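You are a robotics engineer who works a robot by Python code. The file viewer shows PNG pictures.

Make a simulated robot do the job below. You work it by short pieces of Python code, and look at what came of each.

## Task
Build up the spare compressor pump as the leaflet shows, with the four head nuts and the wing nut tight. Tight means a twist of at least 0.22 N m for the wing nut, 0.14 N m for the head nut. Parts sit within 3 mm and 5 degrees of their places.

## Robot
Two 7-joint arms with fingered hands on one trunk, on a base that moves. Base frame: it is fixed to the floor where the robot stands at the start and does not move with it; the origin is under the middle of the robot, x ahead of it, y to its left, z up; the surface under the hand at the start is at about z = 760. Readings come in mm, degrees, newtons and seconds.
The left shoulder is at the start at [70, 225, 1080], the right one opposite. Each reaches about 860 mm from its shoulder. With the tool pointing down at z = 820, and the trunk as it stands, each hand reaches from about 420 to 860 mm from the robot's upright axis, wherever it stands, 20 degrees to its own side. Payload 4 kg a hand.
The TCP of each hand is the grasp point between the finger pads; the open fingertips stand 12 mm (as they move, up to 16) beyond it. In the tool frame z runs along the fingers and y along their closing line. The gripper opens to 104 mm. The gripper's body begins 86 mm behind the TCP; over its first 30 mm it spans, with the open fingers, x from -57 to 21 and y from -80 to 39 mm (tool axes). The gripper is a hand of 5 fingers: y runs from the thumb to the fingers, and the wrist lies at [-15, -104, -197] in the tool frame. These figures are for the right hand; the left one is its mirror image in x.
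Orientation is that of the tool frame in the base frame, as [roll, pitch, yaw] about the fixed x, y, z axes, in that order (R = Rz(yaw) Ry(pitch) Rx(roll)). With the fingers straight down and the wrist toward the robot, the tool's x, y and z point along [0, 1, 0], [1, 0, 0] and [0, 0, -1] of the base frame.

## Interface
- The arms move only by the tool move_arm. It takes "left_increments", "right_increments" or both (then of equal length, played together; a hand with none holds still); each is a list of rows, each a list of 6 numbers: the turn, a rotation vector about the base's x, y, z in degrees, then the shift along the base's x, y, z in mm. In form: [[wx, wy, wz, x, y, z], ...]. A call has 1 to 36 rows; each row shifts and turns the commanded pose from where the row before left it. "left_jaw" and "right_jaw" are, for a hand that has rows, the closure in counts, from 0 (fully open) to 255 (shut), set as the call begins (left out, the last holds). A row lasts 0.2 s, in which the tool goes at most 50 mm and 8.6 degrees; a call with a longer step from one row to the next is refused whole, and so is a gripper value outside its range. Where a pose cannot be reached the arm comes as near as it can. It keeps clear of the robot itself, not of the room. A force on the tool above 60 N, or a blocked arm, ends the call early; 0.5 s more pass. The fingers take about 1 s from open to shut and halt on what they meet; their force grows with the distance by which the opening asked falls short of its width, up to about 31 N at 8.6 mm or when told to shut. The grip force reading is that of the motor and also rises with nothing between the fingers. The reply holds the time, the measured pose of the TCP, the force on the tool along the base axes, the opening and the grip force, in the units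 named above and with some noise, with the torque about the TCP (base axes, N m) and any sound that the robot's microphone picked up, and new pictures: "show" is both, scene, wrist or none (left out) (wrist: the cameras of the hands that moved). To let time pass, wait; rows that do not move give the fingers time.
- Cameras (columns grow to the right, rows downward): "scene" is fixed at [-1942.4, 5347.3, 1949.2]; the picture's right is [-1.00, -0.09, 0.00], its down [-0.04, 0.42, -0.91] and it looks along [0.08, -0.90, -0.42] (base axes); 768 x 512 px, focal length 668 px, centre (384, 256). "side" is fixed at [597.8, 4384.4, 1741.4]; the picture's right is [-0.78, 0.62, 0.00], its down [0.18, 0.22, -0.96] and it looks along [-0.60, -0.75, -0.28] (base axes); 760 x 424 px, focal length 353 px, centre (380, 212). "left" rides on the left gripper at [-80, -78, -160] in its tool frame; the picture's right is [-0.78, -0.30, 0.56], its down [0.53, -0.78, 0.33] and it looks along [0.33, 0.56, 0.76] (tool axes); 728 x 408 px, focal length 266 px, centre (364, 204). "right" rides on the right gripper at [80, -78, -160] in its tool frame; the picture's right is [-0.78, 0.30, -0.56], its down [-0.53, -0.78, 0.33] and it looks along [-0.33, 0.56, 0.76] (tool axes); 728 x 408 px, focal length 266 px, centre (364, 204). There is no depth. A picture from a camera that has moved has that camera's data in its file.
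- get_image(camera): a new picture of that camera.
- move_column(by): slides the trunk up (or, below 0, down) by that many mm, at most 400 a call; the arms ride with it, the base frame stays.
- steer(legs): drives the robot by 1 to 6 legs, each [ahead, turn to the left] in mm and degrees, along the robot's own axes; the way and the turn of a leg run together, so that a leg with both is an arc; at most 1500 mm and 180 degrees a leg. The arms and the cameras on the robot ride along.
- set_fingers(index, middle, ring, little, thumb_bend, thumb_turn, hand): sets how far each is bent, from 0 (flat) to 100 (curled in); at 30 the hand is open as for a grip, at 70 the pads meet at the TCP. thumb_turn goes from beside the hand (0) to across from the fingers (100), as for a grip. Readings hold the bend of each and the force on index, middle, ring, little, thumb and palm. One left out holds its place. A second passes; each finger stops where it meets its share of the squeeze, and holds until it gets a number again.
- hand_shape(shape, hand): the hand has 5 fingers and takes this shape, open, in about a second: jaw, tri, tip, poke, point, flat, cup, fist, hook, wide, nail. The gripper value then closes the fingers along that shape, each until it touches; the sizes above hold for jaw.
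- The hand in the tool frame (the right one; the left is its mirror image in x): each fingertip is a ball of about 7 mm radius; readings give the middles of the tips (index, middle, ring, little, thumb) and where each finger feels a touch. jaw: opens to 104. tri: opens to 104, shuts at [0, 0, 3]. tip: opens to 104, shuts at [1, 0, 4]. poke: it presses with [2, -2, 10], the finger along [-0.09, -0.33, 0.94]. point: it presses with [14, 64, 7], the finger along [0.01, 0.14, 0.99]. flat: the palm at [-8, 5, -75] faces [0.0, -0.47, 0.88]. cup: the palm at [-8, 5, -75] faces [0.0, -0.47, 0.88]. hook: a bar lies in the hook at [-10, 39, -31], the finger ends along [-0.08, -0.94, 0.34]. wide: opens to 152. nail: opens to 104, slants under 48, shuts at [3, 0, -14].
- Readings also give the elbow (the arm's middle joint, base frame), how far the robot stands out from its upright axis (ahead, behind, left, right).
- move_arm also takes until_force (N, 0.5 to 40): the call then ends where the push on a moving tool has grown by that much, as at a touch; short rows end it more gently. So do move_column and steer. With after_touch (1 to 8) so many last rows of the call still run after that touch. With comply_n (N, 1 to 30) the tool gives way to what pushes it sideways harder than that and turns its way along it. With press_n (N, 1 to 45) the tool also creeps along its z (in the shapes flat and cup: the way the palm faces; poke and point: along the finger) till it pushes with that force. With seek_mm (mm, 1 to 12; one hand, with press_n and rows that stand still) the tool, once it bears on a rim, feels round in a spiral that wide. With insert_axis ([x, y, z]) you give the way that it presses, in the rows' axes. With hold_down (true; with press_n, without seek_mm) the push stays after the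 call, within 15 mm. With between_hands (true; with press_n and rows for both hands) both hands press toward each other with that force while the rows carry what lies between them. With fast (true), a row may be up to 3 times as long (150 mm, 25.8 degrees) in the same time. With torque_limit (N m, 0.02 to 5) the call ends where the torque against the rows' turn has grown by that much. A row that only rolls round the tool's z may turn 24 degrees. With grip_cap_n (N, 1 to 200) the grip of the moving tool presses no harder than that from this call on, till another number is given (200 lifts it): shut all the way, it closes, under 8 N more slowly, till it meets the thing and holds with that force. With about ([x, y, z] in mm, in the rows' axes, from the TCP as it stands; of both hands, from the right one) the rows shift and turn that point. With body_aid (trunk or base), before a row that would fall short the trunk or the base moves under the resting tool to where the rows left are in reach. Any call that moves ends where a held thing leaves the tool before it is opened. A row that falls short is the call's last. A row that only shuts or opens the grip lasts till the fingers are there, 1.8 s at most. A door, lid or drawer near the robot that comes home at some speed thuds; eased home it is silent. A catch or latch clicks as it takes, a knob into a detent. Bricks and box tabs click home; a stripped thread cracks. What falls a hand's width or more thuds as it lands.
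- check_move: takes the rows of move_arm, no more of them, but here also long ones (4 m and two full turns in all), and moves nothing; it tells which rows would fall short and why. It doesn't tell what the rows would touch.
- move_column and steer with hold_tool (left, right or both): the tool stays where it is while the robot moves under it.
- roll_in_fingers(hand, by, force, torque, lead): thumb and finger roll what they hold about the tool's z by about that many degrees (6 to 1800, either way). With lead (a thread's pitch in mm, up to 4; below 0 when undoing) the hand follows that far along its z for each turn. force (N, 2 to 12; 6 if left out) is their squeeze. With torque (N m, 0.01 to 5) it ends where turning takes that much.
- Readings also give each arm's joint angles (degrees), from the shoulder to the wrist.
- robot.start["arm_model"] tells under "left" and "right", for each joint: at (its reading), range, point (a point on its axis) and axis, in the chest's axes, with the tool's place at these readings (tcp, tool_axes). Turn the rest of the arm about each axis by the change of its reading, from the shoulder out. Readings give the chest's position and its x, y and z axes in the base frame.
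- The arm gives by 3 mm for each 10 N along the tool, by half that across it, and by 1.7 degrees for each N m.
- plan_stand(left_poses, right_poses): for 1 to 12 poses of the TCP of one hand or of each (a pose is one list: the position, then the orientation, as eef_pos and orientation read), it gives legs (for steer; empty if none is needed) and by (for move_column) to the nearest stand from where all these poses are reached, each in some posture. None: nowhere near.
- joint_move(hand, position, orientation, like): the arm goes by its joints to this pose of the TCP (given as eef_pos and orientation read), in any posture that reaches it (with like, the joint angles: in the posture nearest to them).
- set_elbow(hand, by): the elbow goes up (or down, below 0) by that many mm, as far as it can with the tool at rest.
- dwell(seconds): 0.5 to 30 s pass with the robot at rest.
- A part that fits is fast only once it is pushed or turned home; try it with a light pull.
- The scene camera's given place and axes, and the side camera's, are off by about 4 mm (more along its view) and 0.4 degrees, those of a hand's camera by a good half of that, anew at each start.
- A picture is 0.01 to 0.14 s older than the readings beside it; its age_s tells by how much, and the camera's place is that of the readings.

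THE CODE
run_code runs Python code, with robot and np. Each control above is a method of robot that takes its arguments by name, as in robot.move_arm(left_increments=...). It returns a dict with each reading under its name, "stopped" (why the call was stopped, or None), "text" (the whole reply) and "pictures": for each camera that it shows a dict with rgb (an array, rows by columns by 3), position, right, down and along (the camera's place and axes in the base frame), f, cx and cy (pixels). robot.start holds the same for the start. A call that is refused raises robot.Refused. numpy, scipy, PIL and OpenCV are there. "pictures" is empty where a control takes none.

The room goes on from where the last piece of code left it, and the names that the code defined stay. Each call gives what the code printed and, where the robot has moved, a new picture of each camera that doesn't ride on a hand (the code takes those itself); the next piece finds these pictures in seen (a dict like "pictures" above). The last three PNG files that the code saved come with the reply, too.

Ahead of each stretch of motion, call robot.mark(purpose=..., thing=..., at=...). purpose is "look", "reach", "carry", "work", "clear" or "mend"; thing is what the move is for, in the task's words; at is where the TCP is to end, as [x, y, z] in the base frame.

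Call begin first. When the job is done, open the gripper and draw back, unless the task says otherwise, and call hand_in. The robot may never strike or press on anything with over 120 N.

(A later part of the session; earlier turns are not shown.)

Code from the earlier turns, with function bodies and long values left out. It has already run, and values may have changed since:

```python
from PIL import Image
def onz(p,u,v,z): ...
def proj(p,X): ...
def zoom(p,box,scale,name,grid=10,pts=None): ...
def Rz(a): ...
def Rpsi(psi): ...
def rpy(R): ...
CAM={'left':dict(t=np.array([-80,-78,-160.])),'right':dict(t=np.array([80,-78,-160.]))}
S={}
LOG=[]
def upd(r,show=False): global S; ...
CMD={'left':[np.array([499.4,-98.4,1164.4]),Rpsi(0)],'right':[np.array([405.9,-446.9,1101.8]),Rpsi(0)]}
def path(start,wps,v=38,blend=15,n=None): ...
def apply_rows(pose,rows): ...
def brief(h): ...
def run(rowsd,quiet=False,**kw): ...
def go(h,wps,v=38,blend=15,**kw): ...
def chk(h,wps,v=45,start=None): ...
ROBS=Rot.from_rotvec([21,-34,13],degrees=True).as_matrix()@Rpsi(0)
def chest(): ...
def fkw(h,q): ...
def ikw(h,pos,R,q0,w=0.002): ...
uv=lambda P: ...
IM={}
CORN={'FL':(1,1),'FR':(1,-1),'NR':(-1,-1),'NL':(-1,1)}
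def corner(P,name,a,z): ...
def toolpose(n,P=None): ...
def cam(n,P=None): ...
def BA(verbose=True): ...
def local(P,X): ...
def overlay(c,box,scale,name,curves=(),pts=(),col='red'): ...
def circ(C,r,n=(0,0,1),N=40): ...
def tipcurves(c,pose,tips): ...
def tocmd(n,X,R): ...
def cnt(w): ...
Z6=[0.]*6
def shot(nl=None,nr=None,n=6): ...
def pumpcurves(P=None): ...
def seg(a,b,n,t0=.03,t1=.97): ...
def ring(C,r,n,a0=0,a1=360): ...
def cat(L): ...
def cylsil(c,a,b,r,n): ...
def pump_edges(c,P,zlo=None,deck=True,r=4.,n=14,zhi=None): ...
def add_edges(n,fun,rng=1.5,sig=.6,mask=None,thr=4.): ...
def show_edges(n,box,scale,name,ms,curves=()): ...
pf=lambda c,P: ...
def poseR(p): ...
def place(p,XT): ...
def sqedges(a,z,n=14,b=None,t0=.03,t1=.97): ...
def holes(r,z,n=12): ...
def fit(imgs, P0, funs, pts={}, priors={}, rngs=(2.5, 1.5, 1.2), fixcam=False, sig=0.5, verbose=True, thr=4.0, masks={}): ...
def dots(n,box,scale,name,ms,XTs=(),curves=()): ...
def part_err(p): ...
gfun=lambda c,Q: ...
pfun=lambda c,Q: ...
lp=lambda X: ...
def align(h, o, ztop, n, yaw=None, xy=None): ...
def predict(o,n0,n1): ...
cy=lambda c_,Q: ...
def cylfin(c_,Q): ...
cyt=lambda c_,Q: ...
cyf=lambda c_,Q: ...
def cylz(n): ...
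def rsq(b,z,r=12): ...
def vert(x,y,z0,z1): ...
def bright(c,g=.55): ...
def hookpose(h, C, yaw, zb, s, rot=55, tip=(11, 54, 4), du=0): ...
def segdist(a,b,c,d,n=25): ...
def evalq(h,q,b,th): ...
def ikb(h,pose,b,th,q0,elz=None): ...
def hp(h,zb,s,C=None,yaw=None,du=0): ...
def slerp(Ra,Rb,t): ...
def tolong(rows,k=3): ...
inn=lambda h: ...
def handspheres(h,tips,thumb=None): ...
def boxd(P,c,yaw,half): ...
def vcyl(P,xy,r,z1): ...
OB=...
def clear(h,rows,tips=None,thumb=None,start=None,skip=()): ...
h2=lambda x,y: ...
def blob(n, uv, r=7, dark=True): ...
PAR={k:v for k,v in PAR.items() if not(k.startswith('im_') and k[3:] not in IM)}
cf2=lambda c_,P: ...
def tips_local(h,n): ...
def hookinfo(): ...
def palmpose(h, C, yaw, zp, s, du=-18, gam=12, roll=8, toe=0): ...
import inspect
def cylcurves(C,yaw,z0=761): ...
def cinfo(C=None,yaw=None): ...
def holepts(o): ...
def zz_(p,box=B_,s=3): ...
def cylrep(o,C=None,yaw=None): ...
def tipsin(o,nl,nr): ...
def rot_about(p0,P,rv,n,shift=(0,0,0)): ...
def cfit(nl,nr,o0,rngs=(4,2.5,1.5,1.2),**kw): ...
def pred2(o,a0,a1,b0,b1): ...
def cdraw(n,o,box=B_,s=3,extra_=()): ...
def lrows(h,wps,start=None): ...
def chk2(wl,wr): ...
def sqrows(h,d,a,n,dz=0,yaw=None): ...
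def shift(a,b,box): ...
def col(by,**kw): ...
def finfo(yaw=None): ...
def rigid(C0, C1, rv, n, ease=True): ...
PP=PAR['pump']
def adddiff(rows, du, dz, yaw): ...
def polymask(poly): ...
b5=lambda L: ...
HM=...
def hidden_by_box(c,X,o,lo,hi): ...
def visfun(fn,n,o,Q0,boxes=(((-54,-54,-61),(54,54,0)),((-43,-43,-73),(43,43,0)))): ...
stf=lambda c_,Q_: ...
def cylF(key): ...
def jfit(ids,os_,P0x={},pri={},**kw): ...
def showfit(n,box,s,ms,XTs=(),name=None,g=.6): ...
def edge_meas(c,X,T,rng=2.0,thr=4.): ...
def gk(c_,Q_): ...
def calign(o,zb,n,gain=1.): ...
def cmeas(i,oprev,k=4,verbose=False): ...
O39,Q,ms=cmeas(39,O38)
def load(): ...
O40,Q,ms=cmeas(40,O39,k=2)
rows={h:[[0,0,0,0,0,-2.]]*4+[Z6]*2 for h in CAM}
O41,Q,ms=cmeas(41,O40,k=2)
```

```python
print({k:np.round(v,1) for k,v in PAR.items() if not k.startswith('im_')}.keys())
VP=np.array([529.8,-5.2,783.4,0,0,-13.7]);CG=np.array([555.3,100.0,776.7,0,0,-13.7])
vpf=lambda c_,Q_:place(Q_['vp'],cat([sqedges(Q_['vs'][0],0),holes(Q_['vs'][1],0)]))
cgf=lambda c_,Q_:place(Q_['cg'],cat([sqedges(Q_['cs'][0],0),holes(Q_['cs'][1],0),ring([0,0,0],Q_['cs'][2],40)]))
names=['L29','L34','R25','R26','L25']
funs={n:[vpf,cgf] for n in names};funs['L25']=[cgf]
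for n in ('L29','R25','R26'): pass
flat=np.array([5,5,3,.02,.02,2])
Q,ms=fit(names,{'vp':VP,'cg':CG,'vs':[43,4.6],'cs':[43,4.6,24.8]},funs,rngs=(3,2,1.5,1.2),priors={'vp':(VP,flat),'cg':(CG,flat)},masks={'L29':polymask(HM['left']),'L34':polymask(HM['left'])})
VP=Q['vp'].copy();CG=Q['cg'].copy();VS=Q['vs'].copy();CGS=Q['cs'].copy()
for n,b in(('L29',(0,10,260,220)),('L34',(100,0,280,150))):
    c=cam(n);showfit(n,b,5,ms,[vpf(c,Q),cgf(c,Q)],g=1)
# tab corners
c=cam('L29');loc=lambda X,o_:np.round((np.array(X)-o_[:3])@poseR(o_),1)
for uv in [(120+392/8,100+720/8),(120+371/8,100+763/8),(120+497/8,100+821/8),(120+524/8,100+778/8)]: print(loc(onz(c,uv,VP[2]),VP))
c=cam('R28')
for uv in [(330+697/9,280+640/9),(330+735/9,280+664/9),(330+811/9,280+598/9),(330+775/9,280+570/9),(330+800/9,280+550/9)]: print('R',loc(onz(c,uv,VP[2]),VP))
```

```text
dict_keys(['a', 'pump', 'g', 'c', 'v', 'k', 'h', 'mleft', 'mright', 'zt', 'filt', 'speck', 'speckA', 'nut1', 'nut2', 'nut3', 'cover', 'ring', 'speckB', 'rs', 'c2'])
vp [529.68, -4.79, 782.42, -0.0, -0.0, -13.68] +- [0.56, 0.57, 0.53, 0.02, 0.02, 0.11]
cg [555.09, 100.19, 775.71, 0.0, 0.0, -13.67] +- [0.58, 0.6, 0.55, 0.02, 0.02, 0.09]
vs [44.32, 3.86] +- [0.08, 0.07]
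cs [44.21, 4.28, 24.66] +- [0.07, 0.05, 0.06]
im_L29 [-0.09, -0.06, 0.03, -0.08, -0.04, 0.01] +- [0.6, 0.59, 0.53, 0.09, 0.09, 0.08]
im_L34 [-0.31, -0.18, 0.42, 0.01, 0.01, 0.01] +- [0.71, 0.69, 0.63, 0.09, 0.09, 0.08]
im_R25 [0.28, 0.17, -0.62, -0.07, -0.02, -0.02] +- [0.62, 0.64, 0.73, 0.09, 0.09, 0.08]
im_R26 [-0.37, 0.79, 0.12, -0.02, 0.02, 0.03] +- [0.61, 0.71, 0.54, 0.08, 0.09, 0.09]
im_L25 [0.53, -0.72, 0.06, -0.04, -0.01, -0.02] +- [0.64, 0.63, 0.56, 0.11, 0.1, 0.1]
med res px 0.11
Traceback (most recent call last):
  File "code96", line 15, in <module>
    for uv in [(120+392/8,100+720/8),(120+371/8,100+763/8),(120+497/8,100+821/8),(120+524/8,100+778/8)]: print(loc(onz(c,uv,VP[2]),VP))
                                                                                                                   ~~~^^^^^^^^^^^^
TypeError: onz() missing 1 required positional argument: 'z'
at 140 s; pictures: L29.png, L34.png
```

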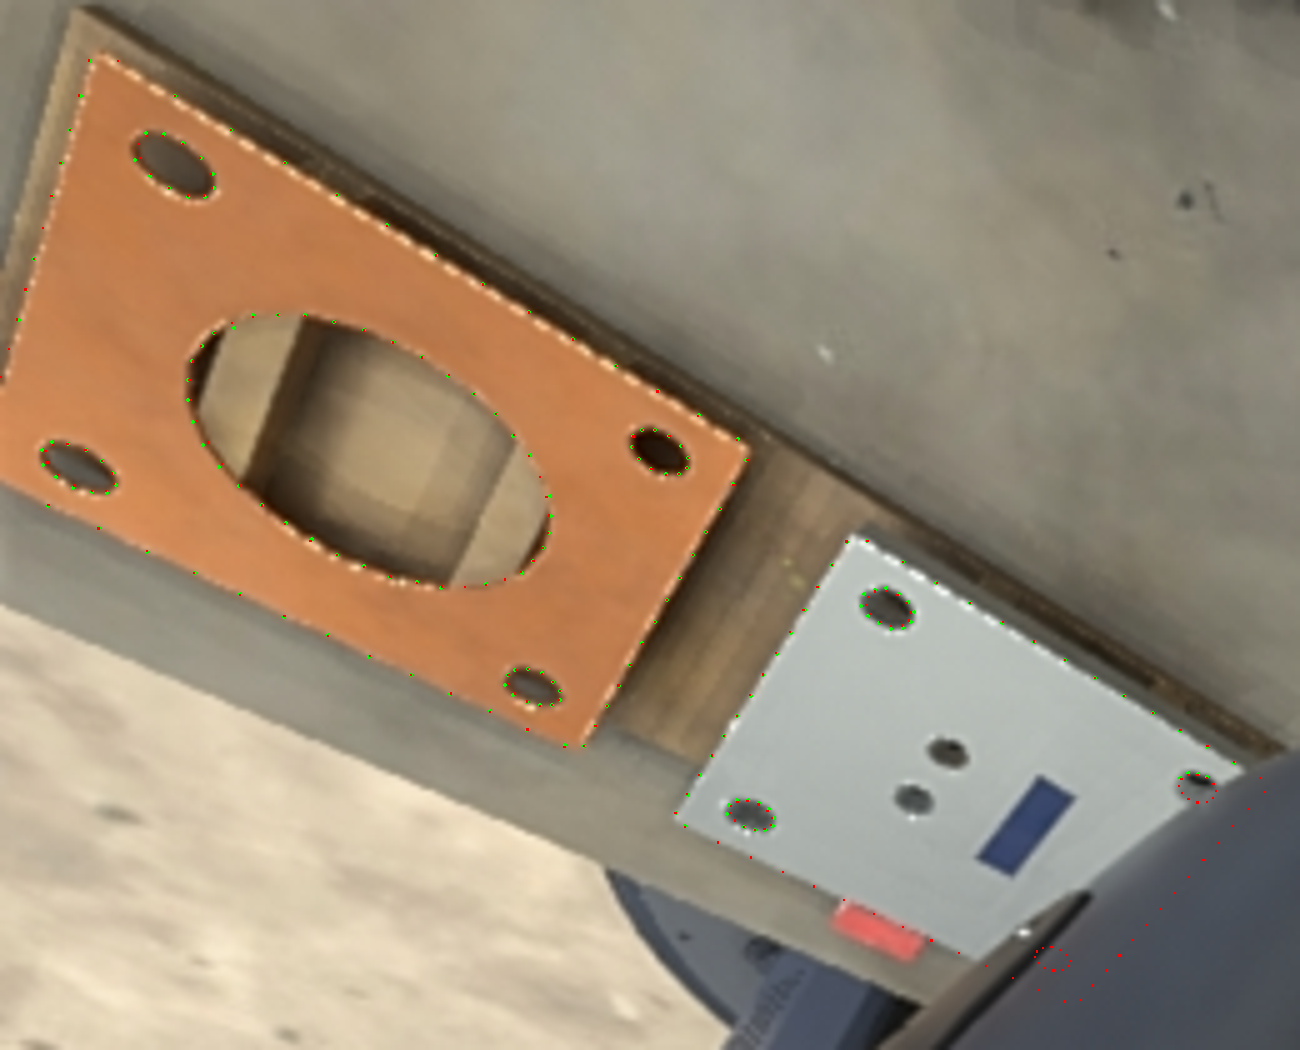

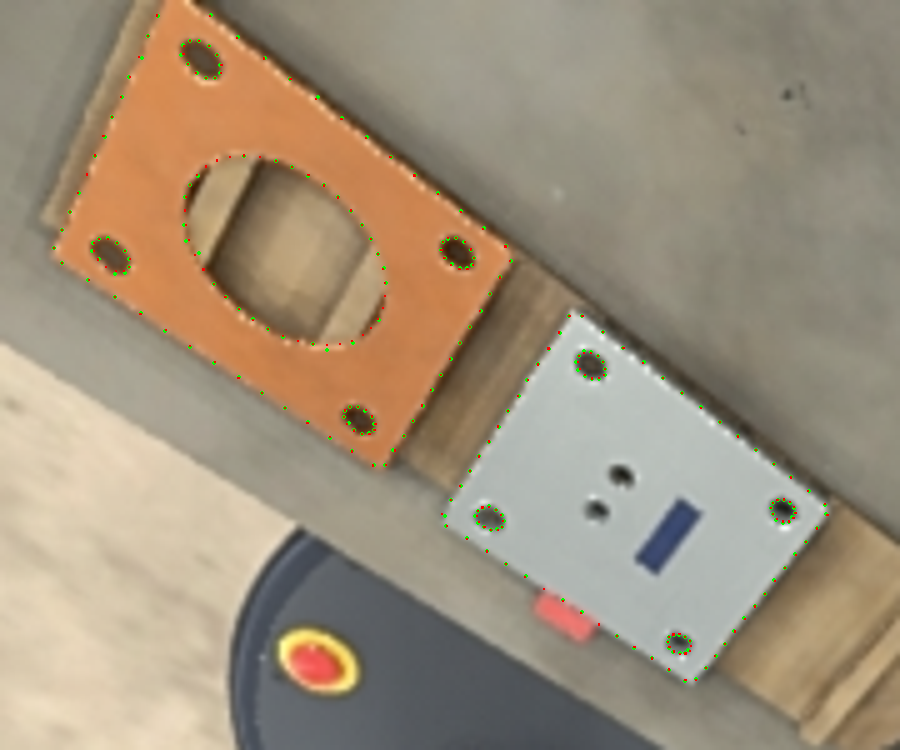

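```python
c=cam('L29')
for uv in [(120+392/8,100+720/8),(120+371/8,100+763/8),(120+497/8,100+821/8),(120+524/8,100+778/8)]: print(loc(onz(c,*uv,VP[2]),VP))
c=cam('R28')
for uv in [(330+697/9,280+640/9),(330+735/9,280+664/9),(330+811/9,280+598/9),(330+775/9,280+570/9),(330+800/9,280+550/9)]: print('R',loc(onz(c,*uv,VP[2]),VP))
zoom(bright(cam('L2'),.8),(0,0,728,408),2,'a.png',grid=50)
for n in IM:
    uv=proj(cam(n),VP[:3]+poseR(VP)@[-48,0,-3]);dd=np.linalg.norm(cam(n)['position']-VP[:3])
    if 0<uv[0]<728 and 0<uv[1]<408: print(n,np.round(uv),round(dd),loc(cam(n)['position'],VP))
```

```text
[-44.1   9.6   0. ]
[-53.7   8.5   0. ]
[-54.   -9.1   0. ]
[-43.6  -8.4   0. ]
R [-46.2   7.1   0. ]
R [-54.8   8.5   0. ]
R [-55.6  -8.1   0. ]
R [-46.8 -10.1   0. ]
R [-47.3 -15.1   0. ]
L0 [437. 323.] 581 [ -66.1 -197.9  541.9]
L2 [347. 359.] 321 [ -79.6 -189.8  246.4]
L4 [272. 376.] 258 [ -78.3 -191.3  154.1]
L19 [201. 268.] 286 [205.8  27.8 195.9]
R19 [395. 382.] 362 [ 208.4 -229.3  186.8]
L20 [188. 251.] 292 [208.6   1.2 203.9]
R20 [408. 373.] 355 [ 213.1 -206.9  193.5]
L21 [190. 250.] 292 [207.    6.7 205.9]
R21 [407. 380.] 351 [ 207.3 -208.1  192.7]
L22 [247. 235.] 347 [206.9  40.9 275.4]
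R22 [382. 329.] 413 [ 207.7 -236.6  267. ]
L23 [246. 235.] 347 [207.1  41.1 275.3]
R23 [381. 329.] 413 [ 207.5 -236.8  267.4]
L24 [246. 235.] 347 [207.1  41.1 275.3]
R24 [381. 329.] 413 [ 207.5 -236.9  267.4]
L25 [246. 235.] 347 [207.7  40.6 275.3]
R25 [382. 329.] 413 [ 207.7 -236.5  266.9]
L26 [202. 272.] 306 [224.3   3.7 208.3]
R26 [413. 367.] 371 [ 201.  -238.5  201.1]
L27 [200. 264.] 314 [227.6 -14.2 215.3]
R27 [419. 365.] 369 [ 208.7 -221.6  208.8]
L28 [208. 253.] 324 [226.9 -29.1 229.3]
R28 [411. 346.] 373 [ 208.7 -209.5  227.7]
L29 [177. 194.] 355 [224.5  22.4 274.3]
R29 [424. 261.] 420 [ 198.7 -259.1  264.2]
L30 [160. 217.] 331 [232.2  15.5 234.8]
R30 [434. 282.] 403 [ 209.3 -256.5  229.2]
L31 [162. 212.] 340 [235.5  17.1 245.3]
R31 [436. 276.] 410 [ 211.1 -258.6  237.4]
L32 [159. 210.] 341 [235.8  17.  245.1]
R32 [435. 275.] 413 [ 213.5 -260.2  239. ]
L33 [160. 210.] 341 [236.   16.8 245.4]
R33 [435. 275.] 412 [ 213.3 -259.8  239.1]
L34 [214. 122.] 530 [237.2  17.  473.2]
R34 [428. 185.] 576 [ 215.4 -259.1  467.2]
L35 [129.  58.] 533 [ 224.3 -105.8  472.2]
R35 [387. 212.] 640 [ 205.7 -384.3  468.4]
R36 [337. 237.] 732 [ 203.3 -527.6  465.4]
R37 [333. 239.] 723 [ 209.  -524.7  451.1]
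R38 [336. 240.] 721 [ 206.9 -526.   447.5]
R39 [337. 242.] 718 [ 206.1 -528.1  440.3]
R40 [330. 269.] 669 [ 205.8 -529.   354.4]
R41 [327. 281.] 653 [ 204.8 -527.8  326.1]
at 140 s; pictures: a.png
```

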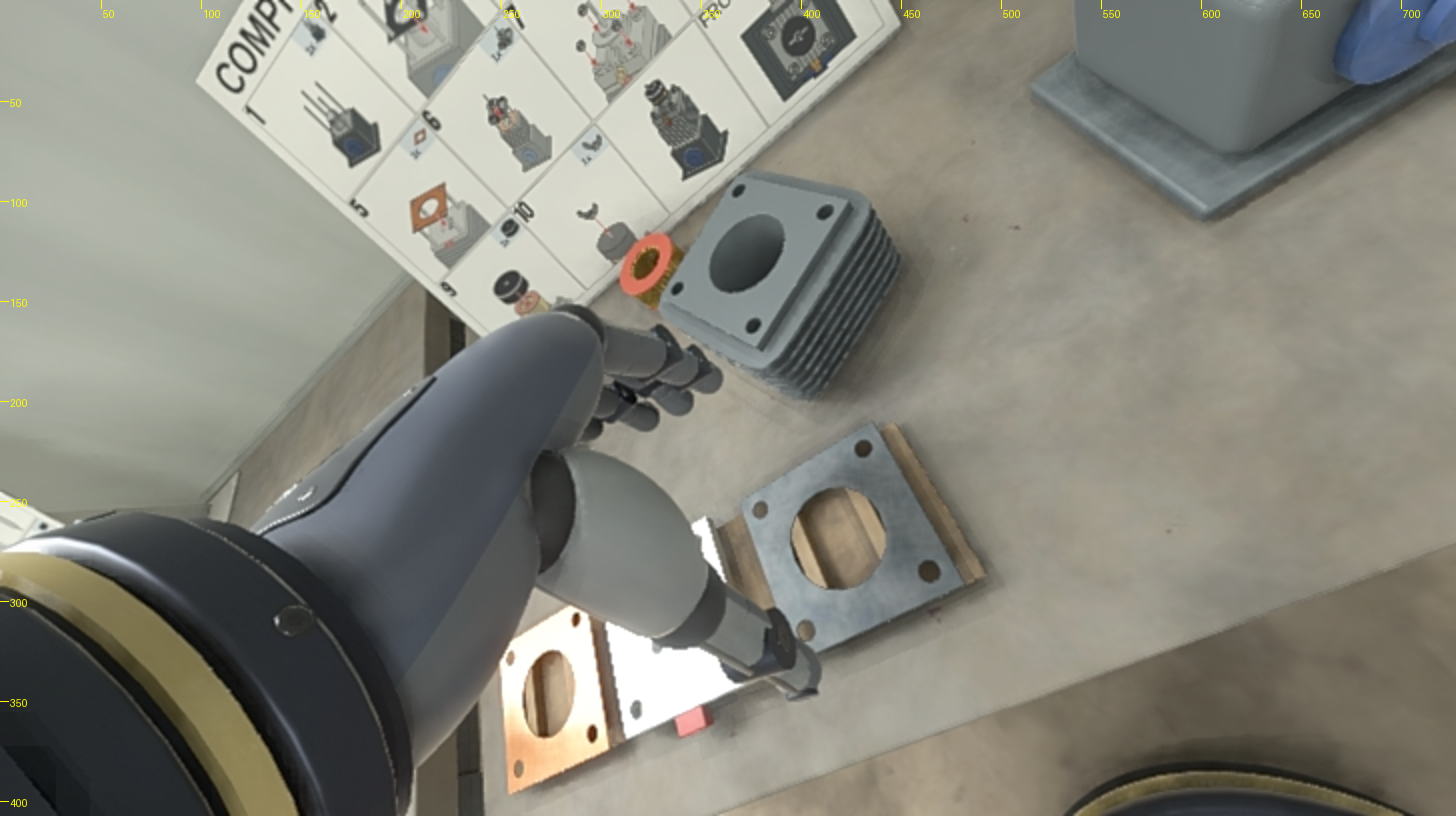

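```python
YP=PP[2]
OB['cyl']=lambda P:boxd(P,np.array([PP[0],PP[1],894]),YP,np.array([52,52,36]))
rel={h:sqrows(h,-35,-8.3,5,dz=-9,yaw=YP+.8) for h in CAM}
st1={h:apply_rows(CMD[h],rel[h]) for h in CAM}
for h in CAM: print(h,st1[h][0],rpy(st1[h][1]),np.round((st1[h][0]+st1[h][1]@S[h+'_fingertips'][1]-[PP[0],PP[1],0])@Rz(YP),1))
RV=Rpsi(VP[5]);gv=VP[:3]+Rz(VP[5])@[-5,-3,0];gv[2]=781.5
hovV=(gv+[0,0,75],RV)
vL_=Rz(YP)@[0,1,0]
wl=[(st1['left'][0]+vL_*40+[0,0,5],None),(st1['left'][0]+vL_*150+[0,0,-10],slerp(st1['left'][1],RV,.3)),hovV]
OBSP=(np.array([537.,-601,985]),ROBS)
wr=[(st1['right'][0]-vL_*40+[0,0,5],None),(st1['right'][0]-vL_*120+[0,0,10],slerp(st1['right'][1],ROBS,.25)),OBSP]
n=max(len(path(st1['left'],wl,36,15)),len(path(st1['right'],wr,36,15)))
rows={'left':rel['left']+path(st1['left'],wl,36,15,n),'right':rel['right']+path(st1['right'],wr,36,15,n)}
print(len(rows['left']))
for h in CAM: clear(h,rows[h][5:],start=st1[h])
print(robot.check_move(left_increments=rows['left'],right_increments=rows['right'])['text'])
for h in CAM:
    q=np.array(S[h+'_joint angles']);pose=CMD[h]
    for i,r_ in enumerate(rows[h]):
        pose=apply_rows(pose,[r_]);q,e,m=ikw(h,*pose,q)
        if i%6==5 or i==len(rows[h])-1: print(h,i,np.round(q),round(e,2),round(m),np.round(fkw(h,q)[2][3]))
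```

```text
left [ 553.  -397.3 1001.5] [-105.5    0.3  168.2] [ -7.   63.4 903.9]
right [ 551.3 -421.   996.1] [-104.5   -0.   -11.8] [ -1.2 -55.4 897.4]
29
left {'studs': (22, 0, [33, 97, -23]), 'crank': (41, 0, [11, 107, -21]), 'cyl': (6, 0, [33, 97, -23])}
right {'studs': (18, 0, [12, 95, -24]), 'crank': (34, 0, [-11, 107, -20]), 'cyl': (2, 0, [-11, 107, -20])}
every row is in reach
left fingertips at the last pose, as now bent (base frame): [[614.0, -40.0, 880.0], [631.0, -20.0, 877.0], [627.0, 3.0, 879.0], [612.0, 30.0, 892.0], [569.0, -59.0, 903.0]]
right fingertips at the last pose, as now bent (base frame): [[598.0, -589.0, 1063.0], [617.0, -608.0, 1060.0], [615.0, -630.0, 1051.0], [597.0, -657.0, 1042.0], [547.0, -576.0, 1066.0]]
left 5 [ 80.  21. -81.  76. -88.  57. -21.] 0.0 44 [ 522.   81. 1145.]
left 11 [ 86.  34. -86.  86. -88.  67. -44.] 0.0 48 [ 533.  155. 1176.]
left 17 [  87.   45.  -93.  103. -103.   72.  -59.] 0.0 41 [ 527.  215. 1182.]
left 23 [  81.   56.  -98.  123. -129.   77.  -71.] 0.01 21 [ 507.  278. 1163.]
left 28 [  68.   65.  -99.  134. -155.   79.  -83.] 0.03 9 [ 475.  329. 1135.]
right 5 [ 82.  17. -75.  28. 114. -94.  83.] 0.03 21 [ 215. -467. 1158.]
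right 11 [ 83.  26. -70.  30. 104. -86.  50.] 0.01 28 [ 179. -501. 1166.]
right 17 [ 71.  35. -53.  49.  93. -69.  24.] 0.0 46 [ 125. -525. 1118.]
right 23 [ 57.  31. -25.  52.  88. -64. -20.] 0.0 50 [ 115. -506. 1057.]
right 28 [ 56.  25. -10.  41.  92. -69. -59.] 0.0 39 [ 136. -488. 1047.]
at 140 s; pictures: scene, side
```

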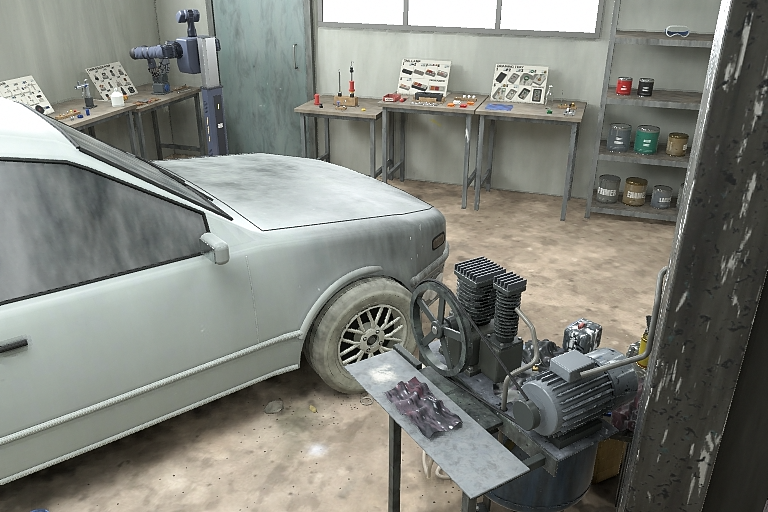

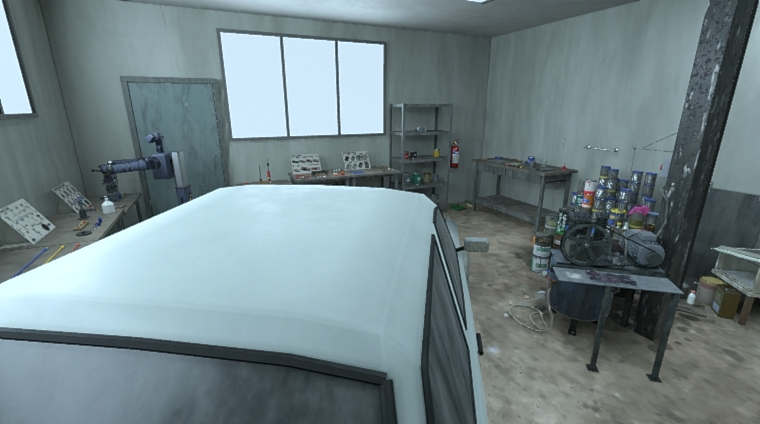

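```python
ch,A_=chest();hd=S['robot x, y, heading'][2]
targets={'valve':(gv,RV),'copper':(np.r_[CG[:2],776],Rpsi(CG[5])),'head':(np.array([752,22,780.]),Rpsi(2.3)),'filter':(np.array([760,-125,780.]),Rpsi(-13)),'pump_hi':(np.array([PP[0],PP[1],1060.]),Rpsi(YP)),'pump_lo':(np.array([PP[0],PP[1],936.]),Rpsi(YP))}
for zc in (1040,1085,1130,1197):
    b=np.array([ch[0],ch[1],zc]);out=[]
    for k,t_ in targets.items():
        q,e,m=ikb('left',t_,b,hd,np.array([85,50,-95,110,-125,80,-70.]));out.append(f"{k} e{e:.1f} m{m:.0f}")
    q,e,m=ikb('right',OBSP,b,hd,np.array([74,40,-54,47,128,-57,-51.]))
    print(zc,out,'R obs',round(e,1),round(m),np.round(q))
for l in LOG[2:12]: print(l['left_eef_pos'],l['left_joint angles'],l['chest position'])
```

```text
1040 ['valve e0.0 m4', 'copper e0.0 m5', 'head e0.0 m35', 'filter e0.0 m41', 'pump_hi e0.0 m10', 'pump_lo e0.0 m15'] R obs 0.0 45 [ 71.  32. -25.  48. 100. -70. -41.]
1085 ['valve e0.0 m7', 'copper e0.0 m8', 'head e0.0 m31', 'filter e0.0 m38', 'pump_hi e0.0 m13', 'pump_lo e0.0 m16'] R obs 0.0 46 [ 65.  32. -22.  48.  99. -68. -45.]
1130 ['valve e0.0 m8', 'copper e0.0 m7', 'head e0.0 m28', 'filter e0.0 m35', 'pump_hi e0.0 m14', 'pump_lo e0.0 m16'] R obs 0.0 45 [ 61.  30. -19.  47.  99. -68. -50.]
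1197 ['valve e0.1 m0', 'copper e1.7 m0', 'head e0.0 m23', 'filter e0.0 m31', 'pump_hi e0.0 m16', 'pump_lo e0.0 m15'] R obs 0.0 39 [ 57.  27. -15.  41.  98. -67. -59.]
[503.5, -109.6, 868.0] [107.7, 41.5, -112.1, 130.8, -122.4, 84.4, -70.2] [29.2, -7.0, 1079.6]
[503.8, -109.6, 868.5] [107.9, 41.6, -111.9, 130.8, -122.2, 84.6, -70.4] [28.4, -7.8, 1077.9]
[504.7, -112.6, 774.8] [95.9, 38.5, -118.5, 126.9, -137.4, 81.2, -63.9] [28.4, -7.7, 1077.9]
[504.7, -112.5, 774.8] [95.9, 38.6, -118.5, 126.9, -137.4, 81.2, -63.9] [28.5, -7.7, 1077.9]
[543.2, -413.9, 995.4] [105.8, -8.7, -93.8, 52.8, -109.7, 86.1, -102.3] [28.4, -7.4, 1076.2]
[543.9, -409.9, 980.9] [104.7, -9.2, -94.9, 52.5, -109.9, 86.2, -102.7] [28.5, -7.4, 1076.2]
[547.2, -411.0, 929.7] [97.9, -7.6, -93.6, 56.2, -117.0, 84.9, -99.1] [29.4, -7.6, 1080.1]
[545.4, -411.2, 916.4] [96.8, -7.7, -94.5, 56.3, -117.7, 84.0, -98.3] [29.4, -7.8, 1080.2]
[545.0, -411.1, 916.4] [96.8, -7.6, -94.5, 56.4, -117.7, 84.0, -98.2] [29.4, -7.7, 1080.1]
[632.2, -180.6, 824.1] [89.9, 26.6, -100.4, 90.7, -125.0, 92.6, -68.8] [28.0, -7.6, 1081.1]
at 140 s; pictures: none, as the robot has not moved
```

```python
DZ=107
hovV=(gv+[0,0,40+DZ],RV);OB2=(OBSP[0]+[0,0,DZ],ROBS)
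wl=[(st1['left'][0]+vL_*40+[0,0,3],None),(st1['left'][0]+vL_*150+[0,0,-5],slerp(st1['left'][1],RV,.3)),hovV]
wr=[(st1['right'][0]-vL_*40+[0,0,10],None),(st1['right'][0]-vL_*115+[0,0,50],slerp(st1['right'][1],ROBS,.25)),OB2]
n=max(len(path(st1['left'],wl,40,15)),len(path(st1['right'],wr,40,15)))
rows={'left':rel['left']+path(st1['left'],wl,40,15,n),'right':rel['right']+path(st1['right'],wr,40,15,n)}
t=robot.check_move(left_increments=rows['left'],right_increments=rows['right'])['text'];print(t)
assert t.startswith('every row')
robot.mark(purpose='clear',thing='cylinder',at=[float(x) for x in st1['right'][0]-vL_*15])
run({h:rows[h][:7] for h in CAM},quiet=True);finfo(YP)
robot.mark(purpose='reach',thing='valve plate',at=[float(x) for x in gv])
run({h:rows[h][7:] for h in CAM})
upd(robot.hand_shape(shape='wide',hand='left'))
shot('L42',None,3)
col(-DZ)
for h in CAM: brief(h)
shot('L43','R43',4)
for n in('L43','R43'):
    c=cam(n);h=IM[n]['h']
    overlay(c,(0,0,728,408),2,n+'.png',[np.array([VP[:3]+poseR(VP)@[sx*44,sy*44,0] for sx,sy in [(1,1),(1,-1),(-1,-1),(-1,1),(1,1)]])]+[(x,'yellow') for x in tipcurves(c,toolpose(n),S[h+'_fingertips'])+cylcurves(PP,YP,858.4)])
```

```text
every row is in reach
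left fingertips at the last pose, as now bent (base frame): [[613.0, -41.0, 951.0], [630.0, -21.0, 948.0], [626.0, 3.0, 950.0], [611.0, 29.0, 963.0], [568.0, -60.0, 974.0]]
right fingertips at the last pose, as now bent (base frame): [[598.0, -589.0, 1170.0], [617.0, -607.0, 1168.0], [615.0, -629.0, 1158.0], [597.0, -657.0, 1150.0], [547.0, -576.0, 1174.0]]
  >> left joints allow a turn about the tool's z of: [70.0, -360.0] | right joints allow a turn about the tool's z of: [0.0, -120.0]
left t 142.7 [561.8, -361.5, 1004.6] [-105.8, 1.0, 167.3] F [-0.3, 0.9, 0.6] T [0.02, -0.01, -0.02] [0.1, 0.0, 0.0, 0.0] chest 1200.7
right t 142.7 [541.7, -460.4, 1008.9] [-105.4, -1.6, -11.3] F [-1.4, -0.5, 0.5] T [-0.02, -0.03, 0.04] [0.2, 0.0, 0.0, 0.0] chest 1200.7
left t 147.6 pos [523.5, -7.9, 928.9] cmd [524.1  -6.5 928.5] rpy [-179.9, 0.2, 76.1] F [0.8, 0.0, -0.1] T [-0.03, 0.03, -0.01] 
  w 0.2 gf 0.0 [0.1, 0.0, 0.1, 0.0, 0.1, 0.0] q [95.0, 65.0, -114.3, 138.2, -141.4, 78.6, -80.6] el [483.2, 326.2, 1207.3] chest z 1202.2
right t 147.6 pos [537.1, -599.9, 1095.1] cmd [ 537. -601. 1092.] rpy [143.1, -15.8, 108.6] F [0.2, 0.4, 0.5] T [0.01, -0.02, -0.02] 
  w 0.0 gf 0.0 [0.0, 0.0, 0.0, 0.0, 0.0, 0.1] q [71.6, 38.8, -47.6, 47.3, 122.4, -59.1, -49.8] el [100.5, -535.7, 1130.7] chest z 1202.2
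  >> left joints allow a turn about the tool's z of: [60.0, -290.0] | right joints allow a turn about the tool's z of: [140.0, -20.0]
left t 150.7 pos [522.2, -7.1, 822.2] cmd [524.1  -6.5 821.5] rpy [180.0, 0.2, 76.1] F [0.3, 0.7, 0.3] T [0.01, -0.04, -0.01] 
  w 151.9 gf 0.0 [0.1, 0.1, 0.0, 0.1, 0.1, 0.0] q [95.1, 64.9, -114.7, 138.3, -141.7, 78.6, -80.3] el [483.7, 327.0, 1104.5] chest z 1097.7
right t 150.7 pos [536.6, -600.5, 988.9] cmd [ 537. -601.  985.] rpy [143.1, -15.8, 108.6] F [-1.3, 0.7, 0.4] T [-0.05, 0.01, -0.01] 
  w 0.0 gf 0.0 [0.1, 0.0, 0.1, 0.1, 0.1, 0.0] q [71.5, 38.7, -47.5, 47.0, 122.4, -59.3, -50.1] el [103.0, -533.3, 1025.3] chest z 1097.7
at 151 s; pictures: scene, side, L43.png, R43.png
```

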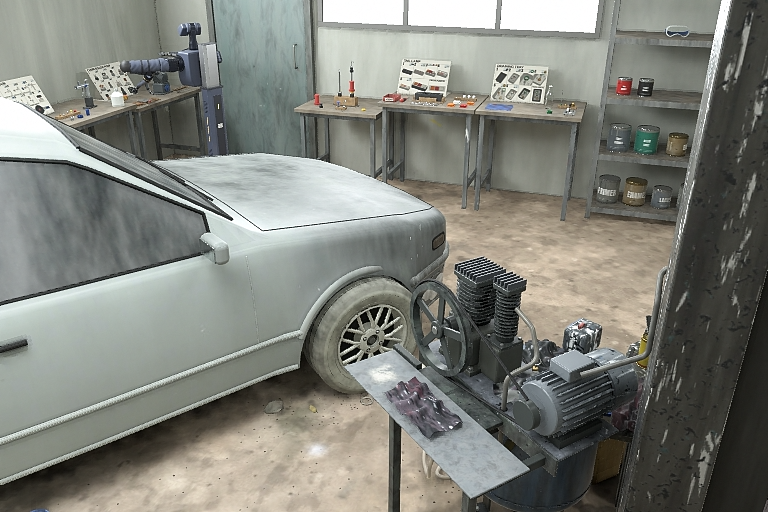

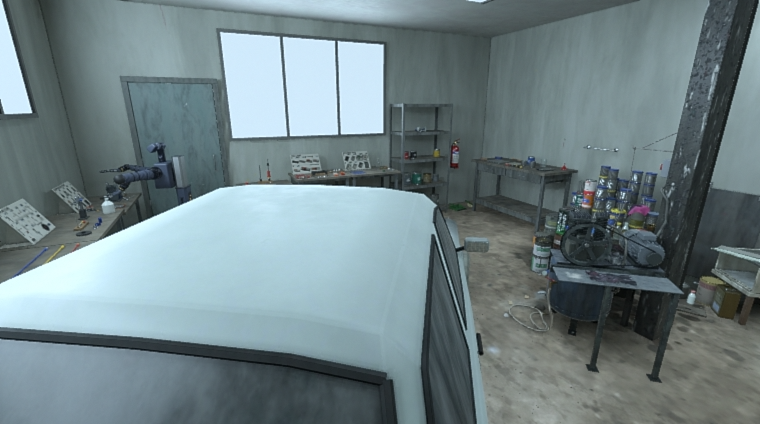

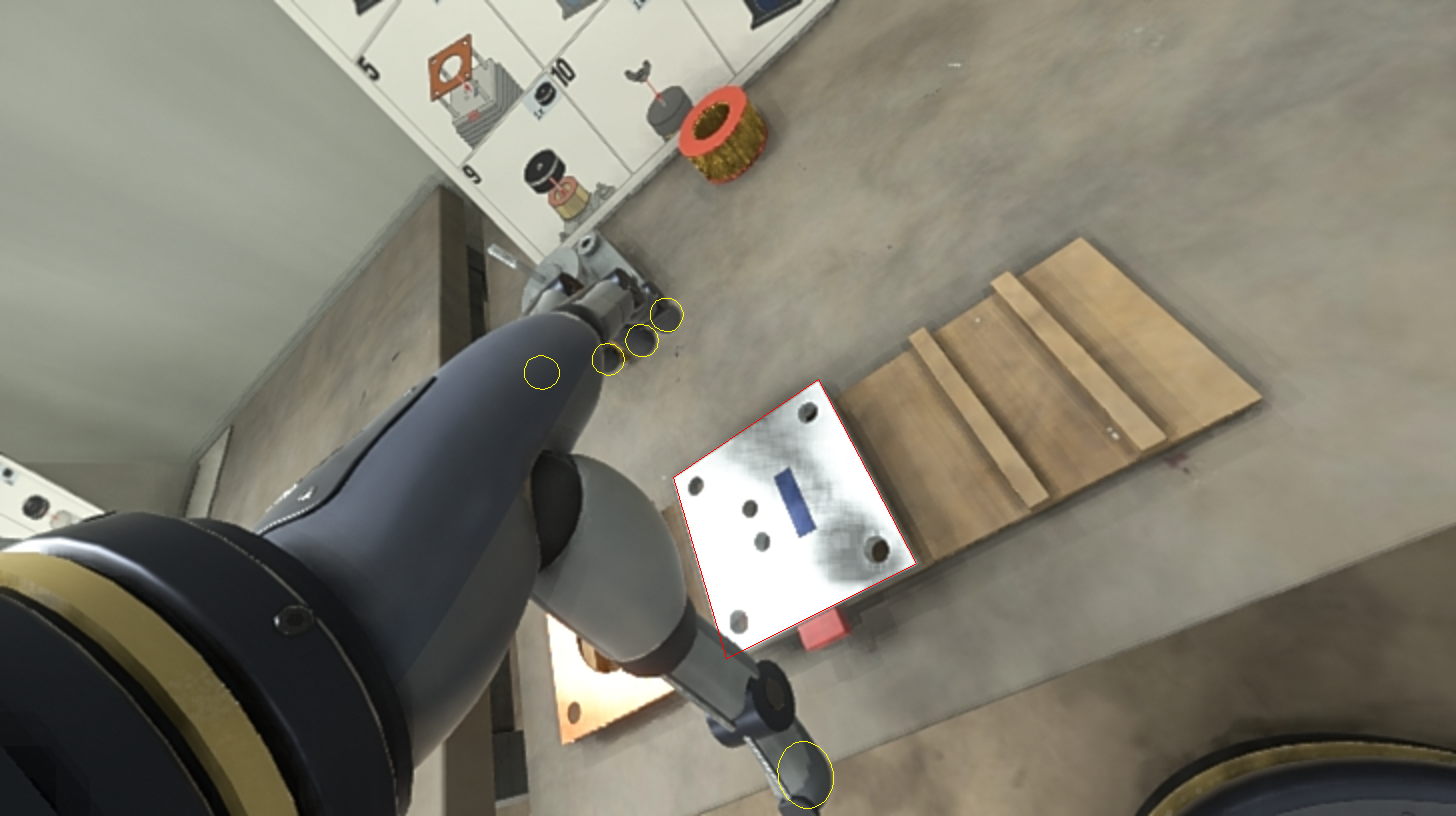

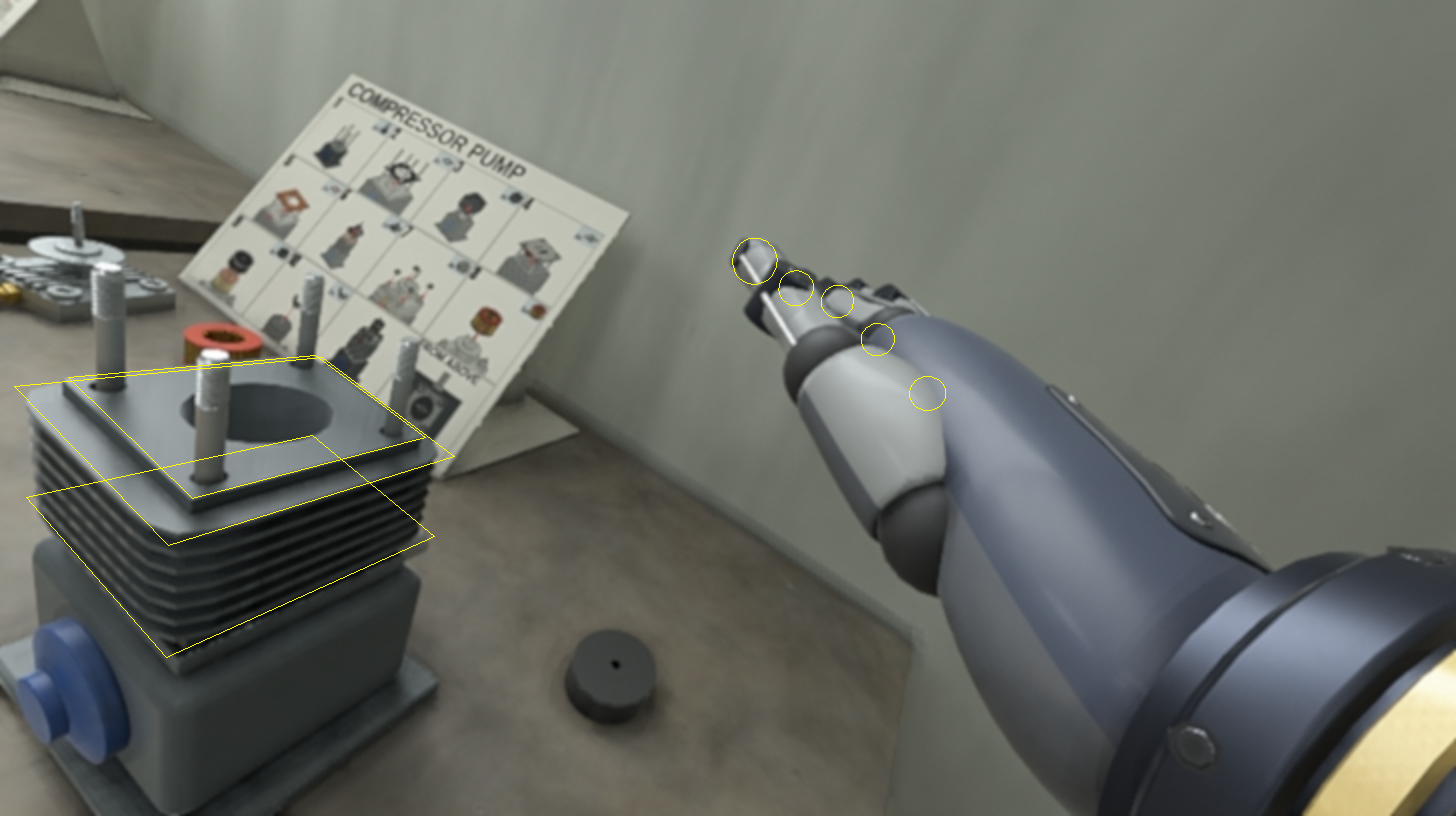

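```python
CZ=930.
def studs(c_,Q_,zlo=934,zhi=958,r=3.85): return cat([cylsil(c_,corner(Q_['pump'],k,33,zlo),corner(Q_['pump'],k,33,zhi),r,10) for k in CORN])
def studtops(c_,Q_): return cat([ring(corner(Q_['pump'],k,33,Q_['pump'][4]),2.9,10) for k in CORN])
cyltop=lambda c_,Q_:place(Q_['cy'],cat([sqedges(42,0),ring([0,0,0],23.8,40)]))
CYP=np.array([PP[0],PP[1],930.,0,0,-13.3])
Q,ms=fit(['R43'],{'cy':CYP},{'R43':[studs,cyltop]},priors={'cy':(CYP,np.array([.5,.5,3,.05,.05,.5]))},thr=3)
c=cam('R43');showfit('R43',(0,110,240,408),4,ms,[studs(c,Q),cyltop(c,Q),studtops(c,Q)])
Q,ms=fit(['L42','L43'],{'vp':VP},{n:[vpf] for n in('L42','L43')},rngs=(2.5,1.5,1.2),priors={'vp':(VP,np.array([1,1,.7,.02,.02,.3]))}) if PAR.update(vs=VS,cs=CGS) is None else None
VP2=Q['vp'].copy();print(toolpose('L43')[0],CMD['left'][0])
```

```text
cy [544.73, -409.76, 929.77, 0.02, 0.01, -12.72] +- [0.33, 0.42, 0.9, 0.05, 0.05, 0.2]
im_R43 [0.96, 0.23, 0.01, -0.1, -0.05, -0.04] +- [0.32, 0.3, 0.68, 0.12, 0.11, 0.07]
med res px 0.21
vp [530.1, -4.66, 782.18, 0.0, -0.0, -13.62] +- [0.63, 0.64, 0.58, 0.02, 0.02, 0.12]
im_L42 [-0.26, 0.35, -0.44, 0.0, 0.02, -0.03] +- [0.65, 0.66, 0.63, 0.11, 0.12, 0.11]
im_L43 [-0.14, -0.51, 1.15, -0.08, -0.07, 0.02] +- [0.63, 0.65, 0.66, 0.14, 0.14, 0.11]
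med res px 0.17
[523.1  -8.3 823.7] [524.1  -6.5 821.5]
at 151 s; pictures: R43.png
```

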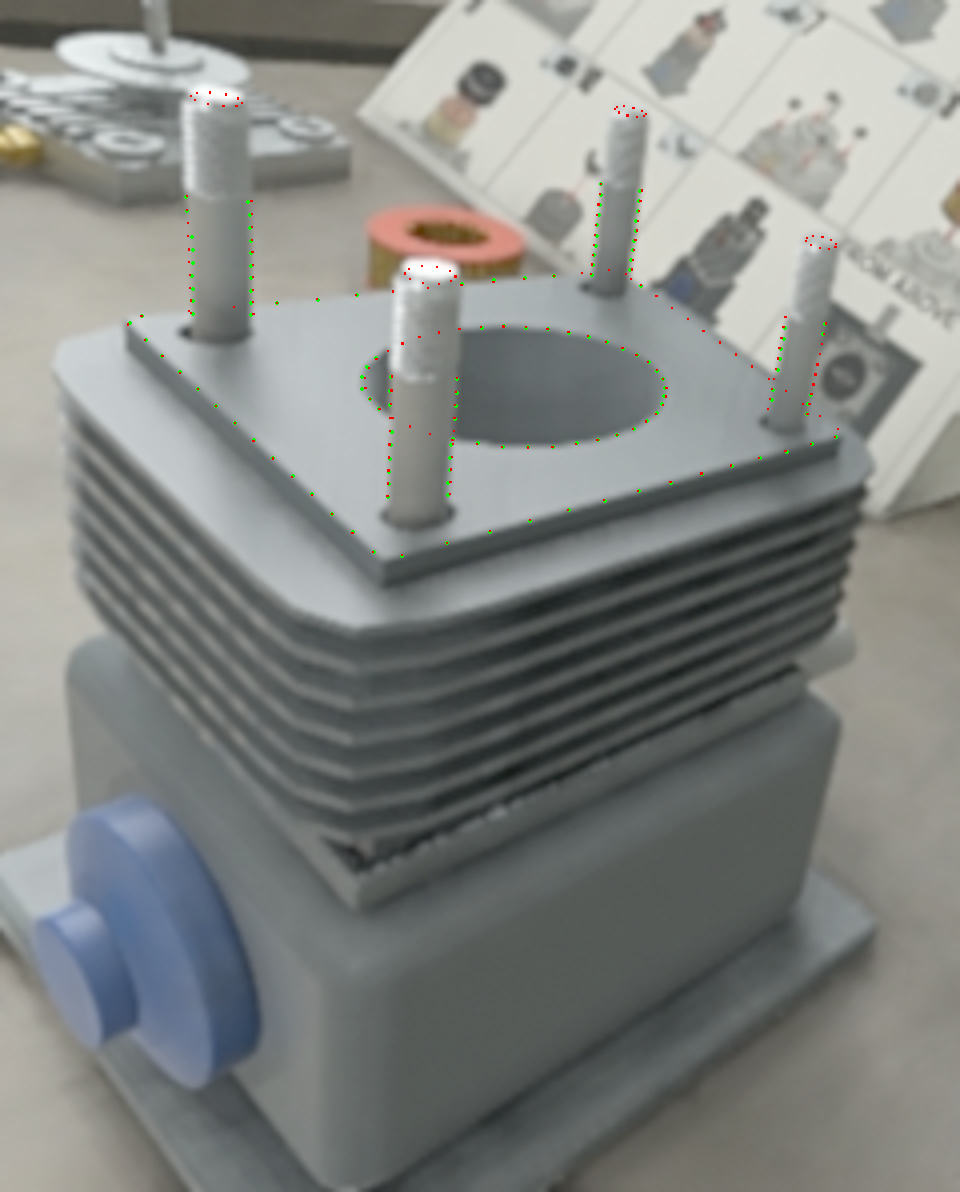

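```python
cw=lambda w:int(round((1-w/152)*255))
gv=VP2[:3]+Rz(VP2[5])@[-5,-3,0];gv[2]=781.0
tg=tocmd('L43',gv,Rpsi(VP2[5]));print(tg[0],rpy(tg[1]))
chk('left',[tg])
go('left',[(tg[0]+[0,0,18],tg[1]),tg],v=16,blend=5,left_jaw=cw(112),until_force=6)
print(S['left_fingertips'])
if not S.get('stopped'):
    run({'left':[Z6]*2},left_jaw=cw(80),grip_cap_n=24)
    print(S['left_fingertips'],S.get('left_touch'))
shot('L44',None,3)
Q,ms=fit(['L44'],{'vp':VP2},{'L44':[vpf]},rngs=(3,2,1.5,1.2),fixcam=True)
c=cam('L44');showfit('L44',(280,130,480,340),5,ms,[vpf(c,Q)],g=1)
```

```text
[525.5  -4.6 778.8] [-179.9   -0.2   76.6]
every row is in reach
left fingertips at the last pose, as now bent (base frame): [[604.0, -30.0, 793.0], [608.0, -14.0, 791.0], [613.0, 3.0, 795.0], [611.0, 21.0, 816.0], [444.0, 15.0, 793.0]]
left t 152.9 pos [525.0, -5.3, 777.4] cmd [525.5  -4.6 778.8] rpy [-179.8, -0.2, 76.4] F [0.9, -0.3, 0.2] T [0.01, -0.02, 0.0] 
  w 111.2 gf 0.0 [0.1, 0.1, 0.1, 0.0, 0.1, 0.1] q [88.6, 63.0, -117.2, 135.0, -149.4, 76.1, -76.7] el [491.1, 320.9, 1083.1] chest z 1097.7
  >> left joints allow a turn about the tool's z of: [60.0, -290.0]
[[-5.5, 63.0, 0.3], [10.5, 62.8, 1.9], [27.2, 63.7, -2.2], [43.2, 60.9, -22.7], [-0.2, -63.7, 0.0]]
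left t 154.2 pos [525.2, -4.9, 778.9] cmd [525.5  -4.6 778.8] rpy [-179.6, -0.3, 76.4] F [1.7, -1.3, 1.6] T [0.06, 0.23, 0.01] 
  w 89.2 gf 24.2 [15.7, 7.9, 2.2, 0.1, 24.9, 0.1] q [88.8, 63.0, -117.0, 134.9, -148.7, 76.0, -77.0] el [486.2, 319.5, 1083.5] chest z 1097.8
  >> left_mean force: [0.34, 0.09, 0.48] | left_touch: [[-6.0, 46.7, 2.8], [10.8, 47.0, 3.2], [27.6, 47.4, -0.4], -, [0.7, -51.0, -2.8]] | right_mean force: [-0.09, -0.02, 0.01] | left joints allow a turn about the tool's z of: [60.0, -290.0]
[[-6.7, 51.3, 1.8], [11.0, 50.9, 3.1], [27.8, 52.1, 0.2], [42.5, 45.6, -12.8], [0.7, -56.8, 1.4]] [[-6.0, 46.7, 2.8], [10.8, 47.0, 3.2], [27.6, 47.4, -0.4], None, [0.7, -51.0, -2.8]]
vp [529.72, -2.92, 781.48, 0.15, -0.17, -13.56] +- [0.31, 0.17, 0.58, 0.33, 0.42, 0.17]
med res px 0.28
at 154 s; pictures: scene, side, L44.png
```

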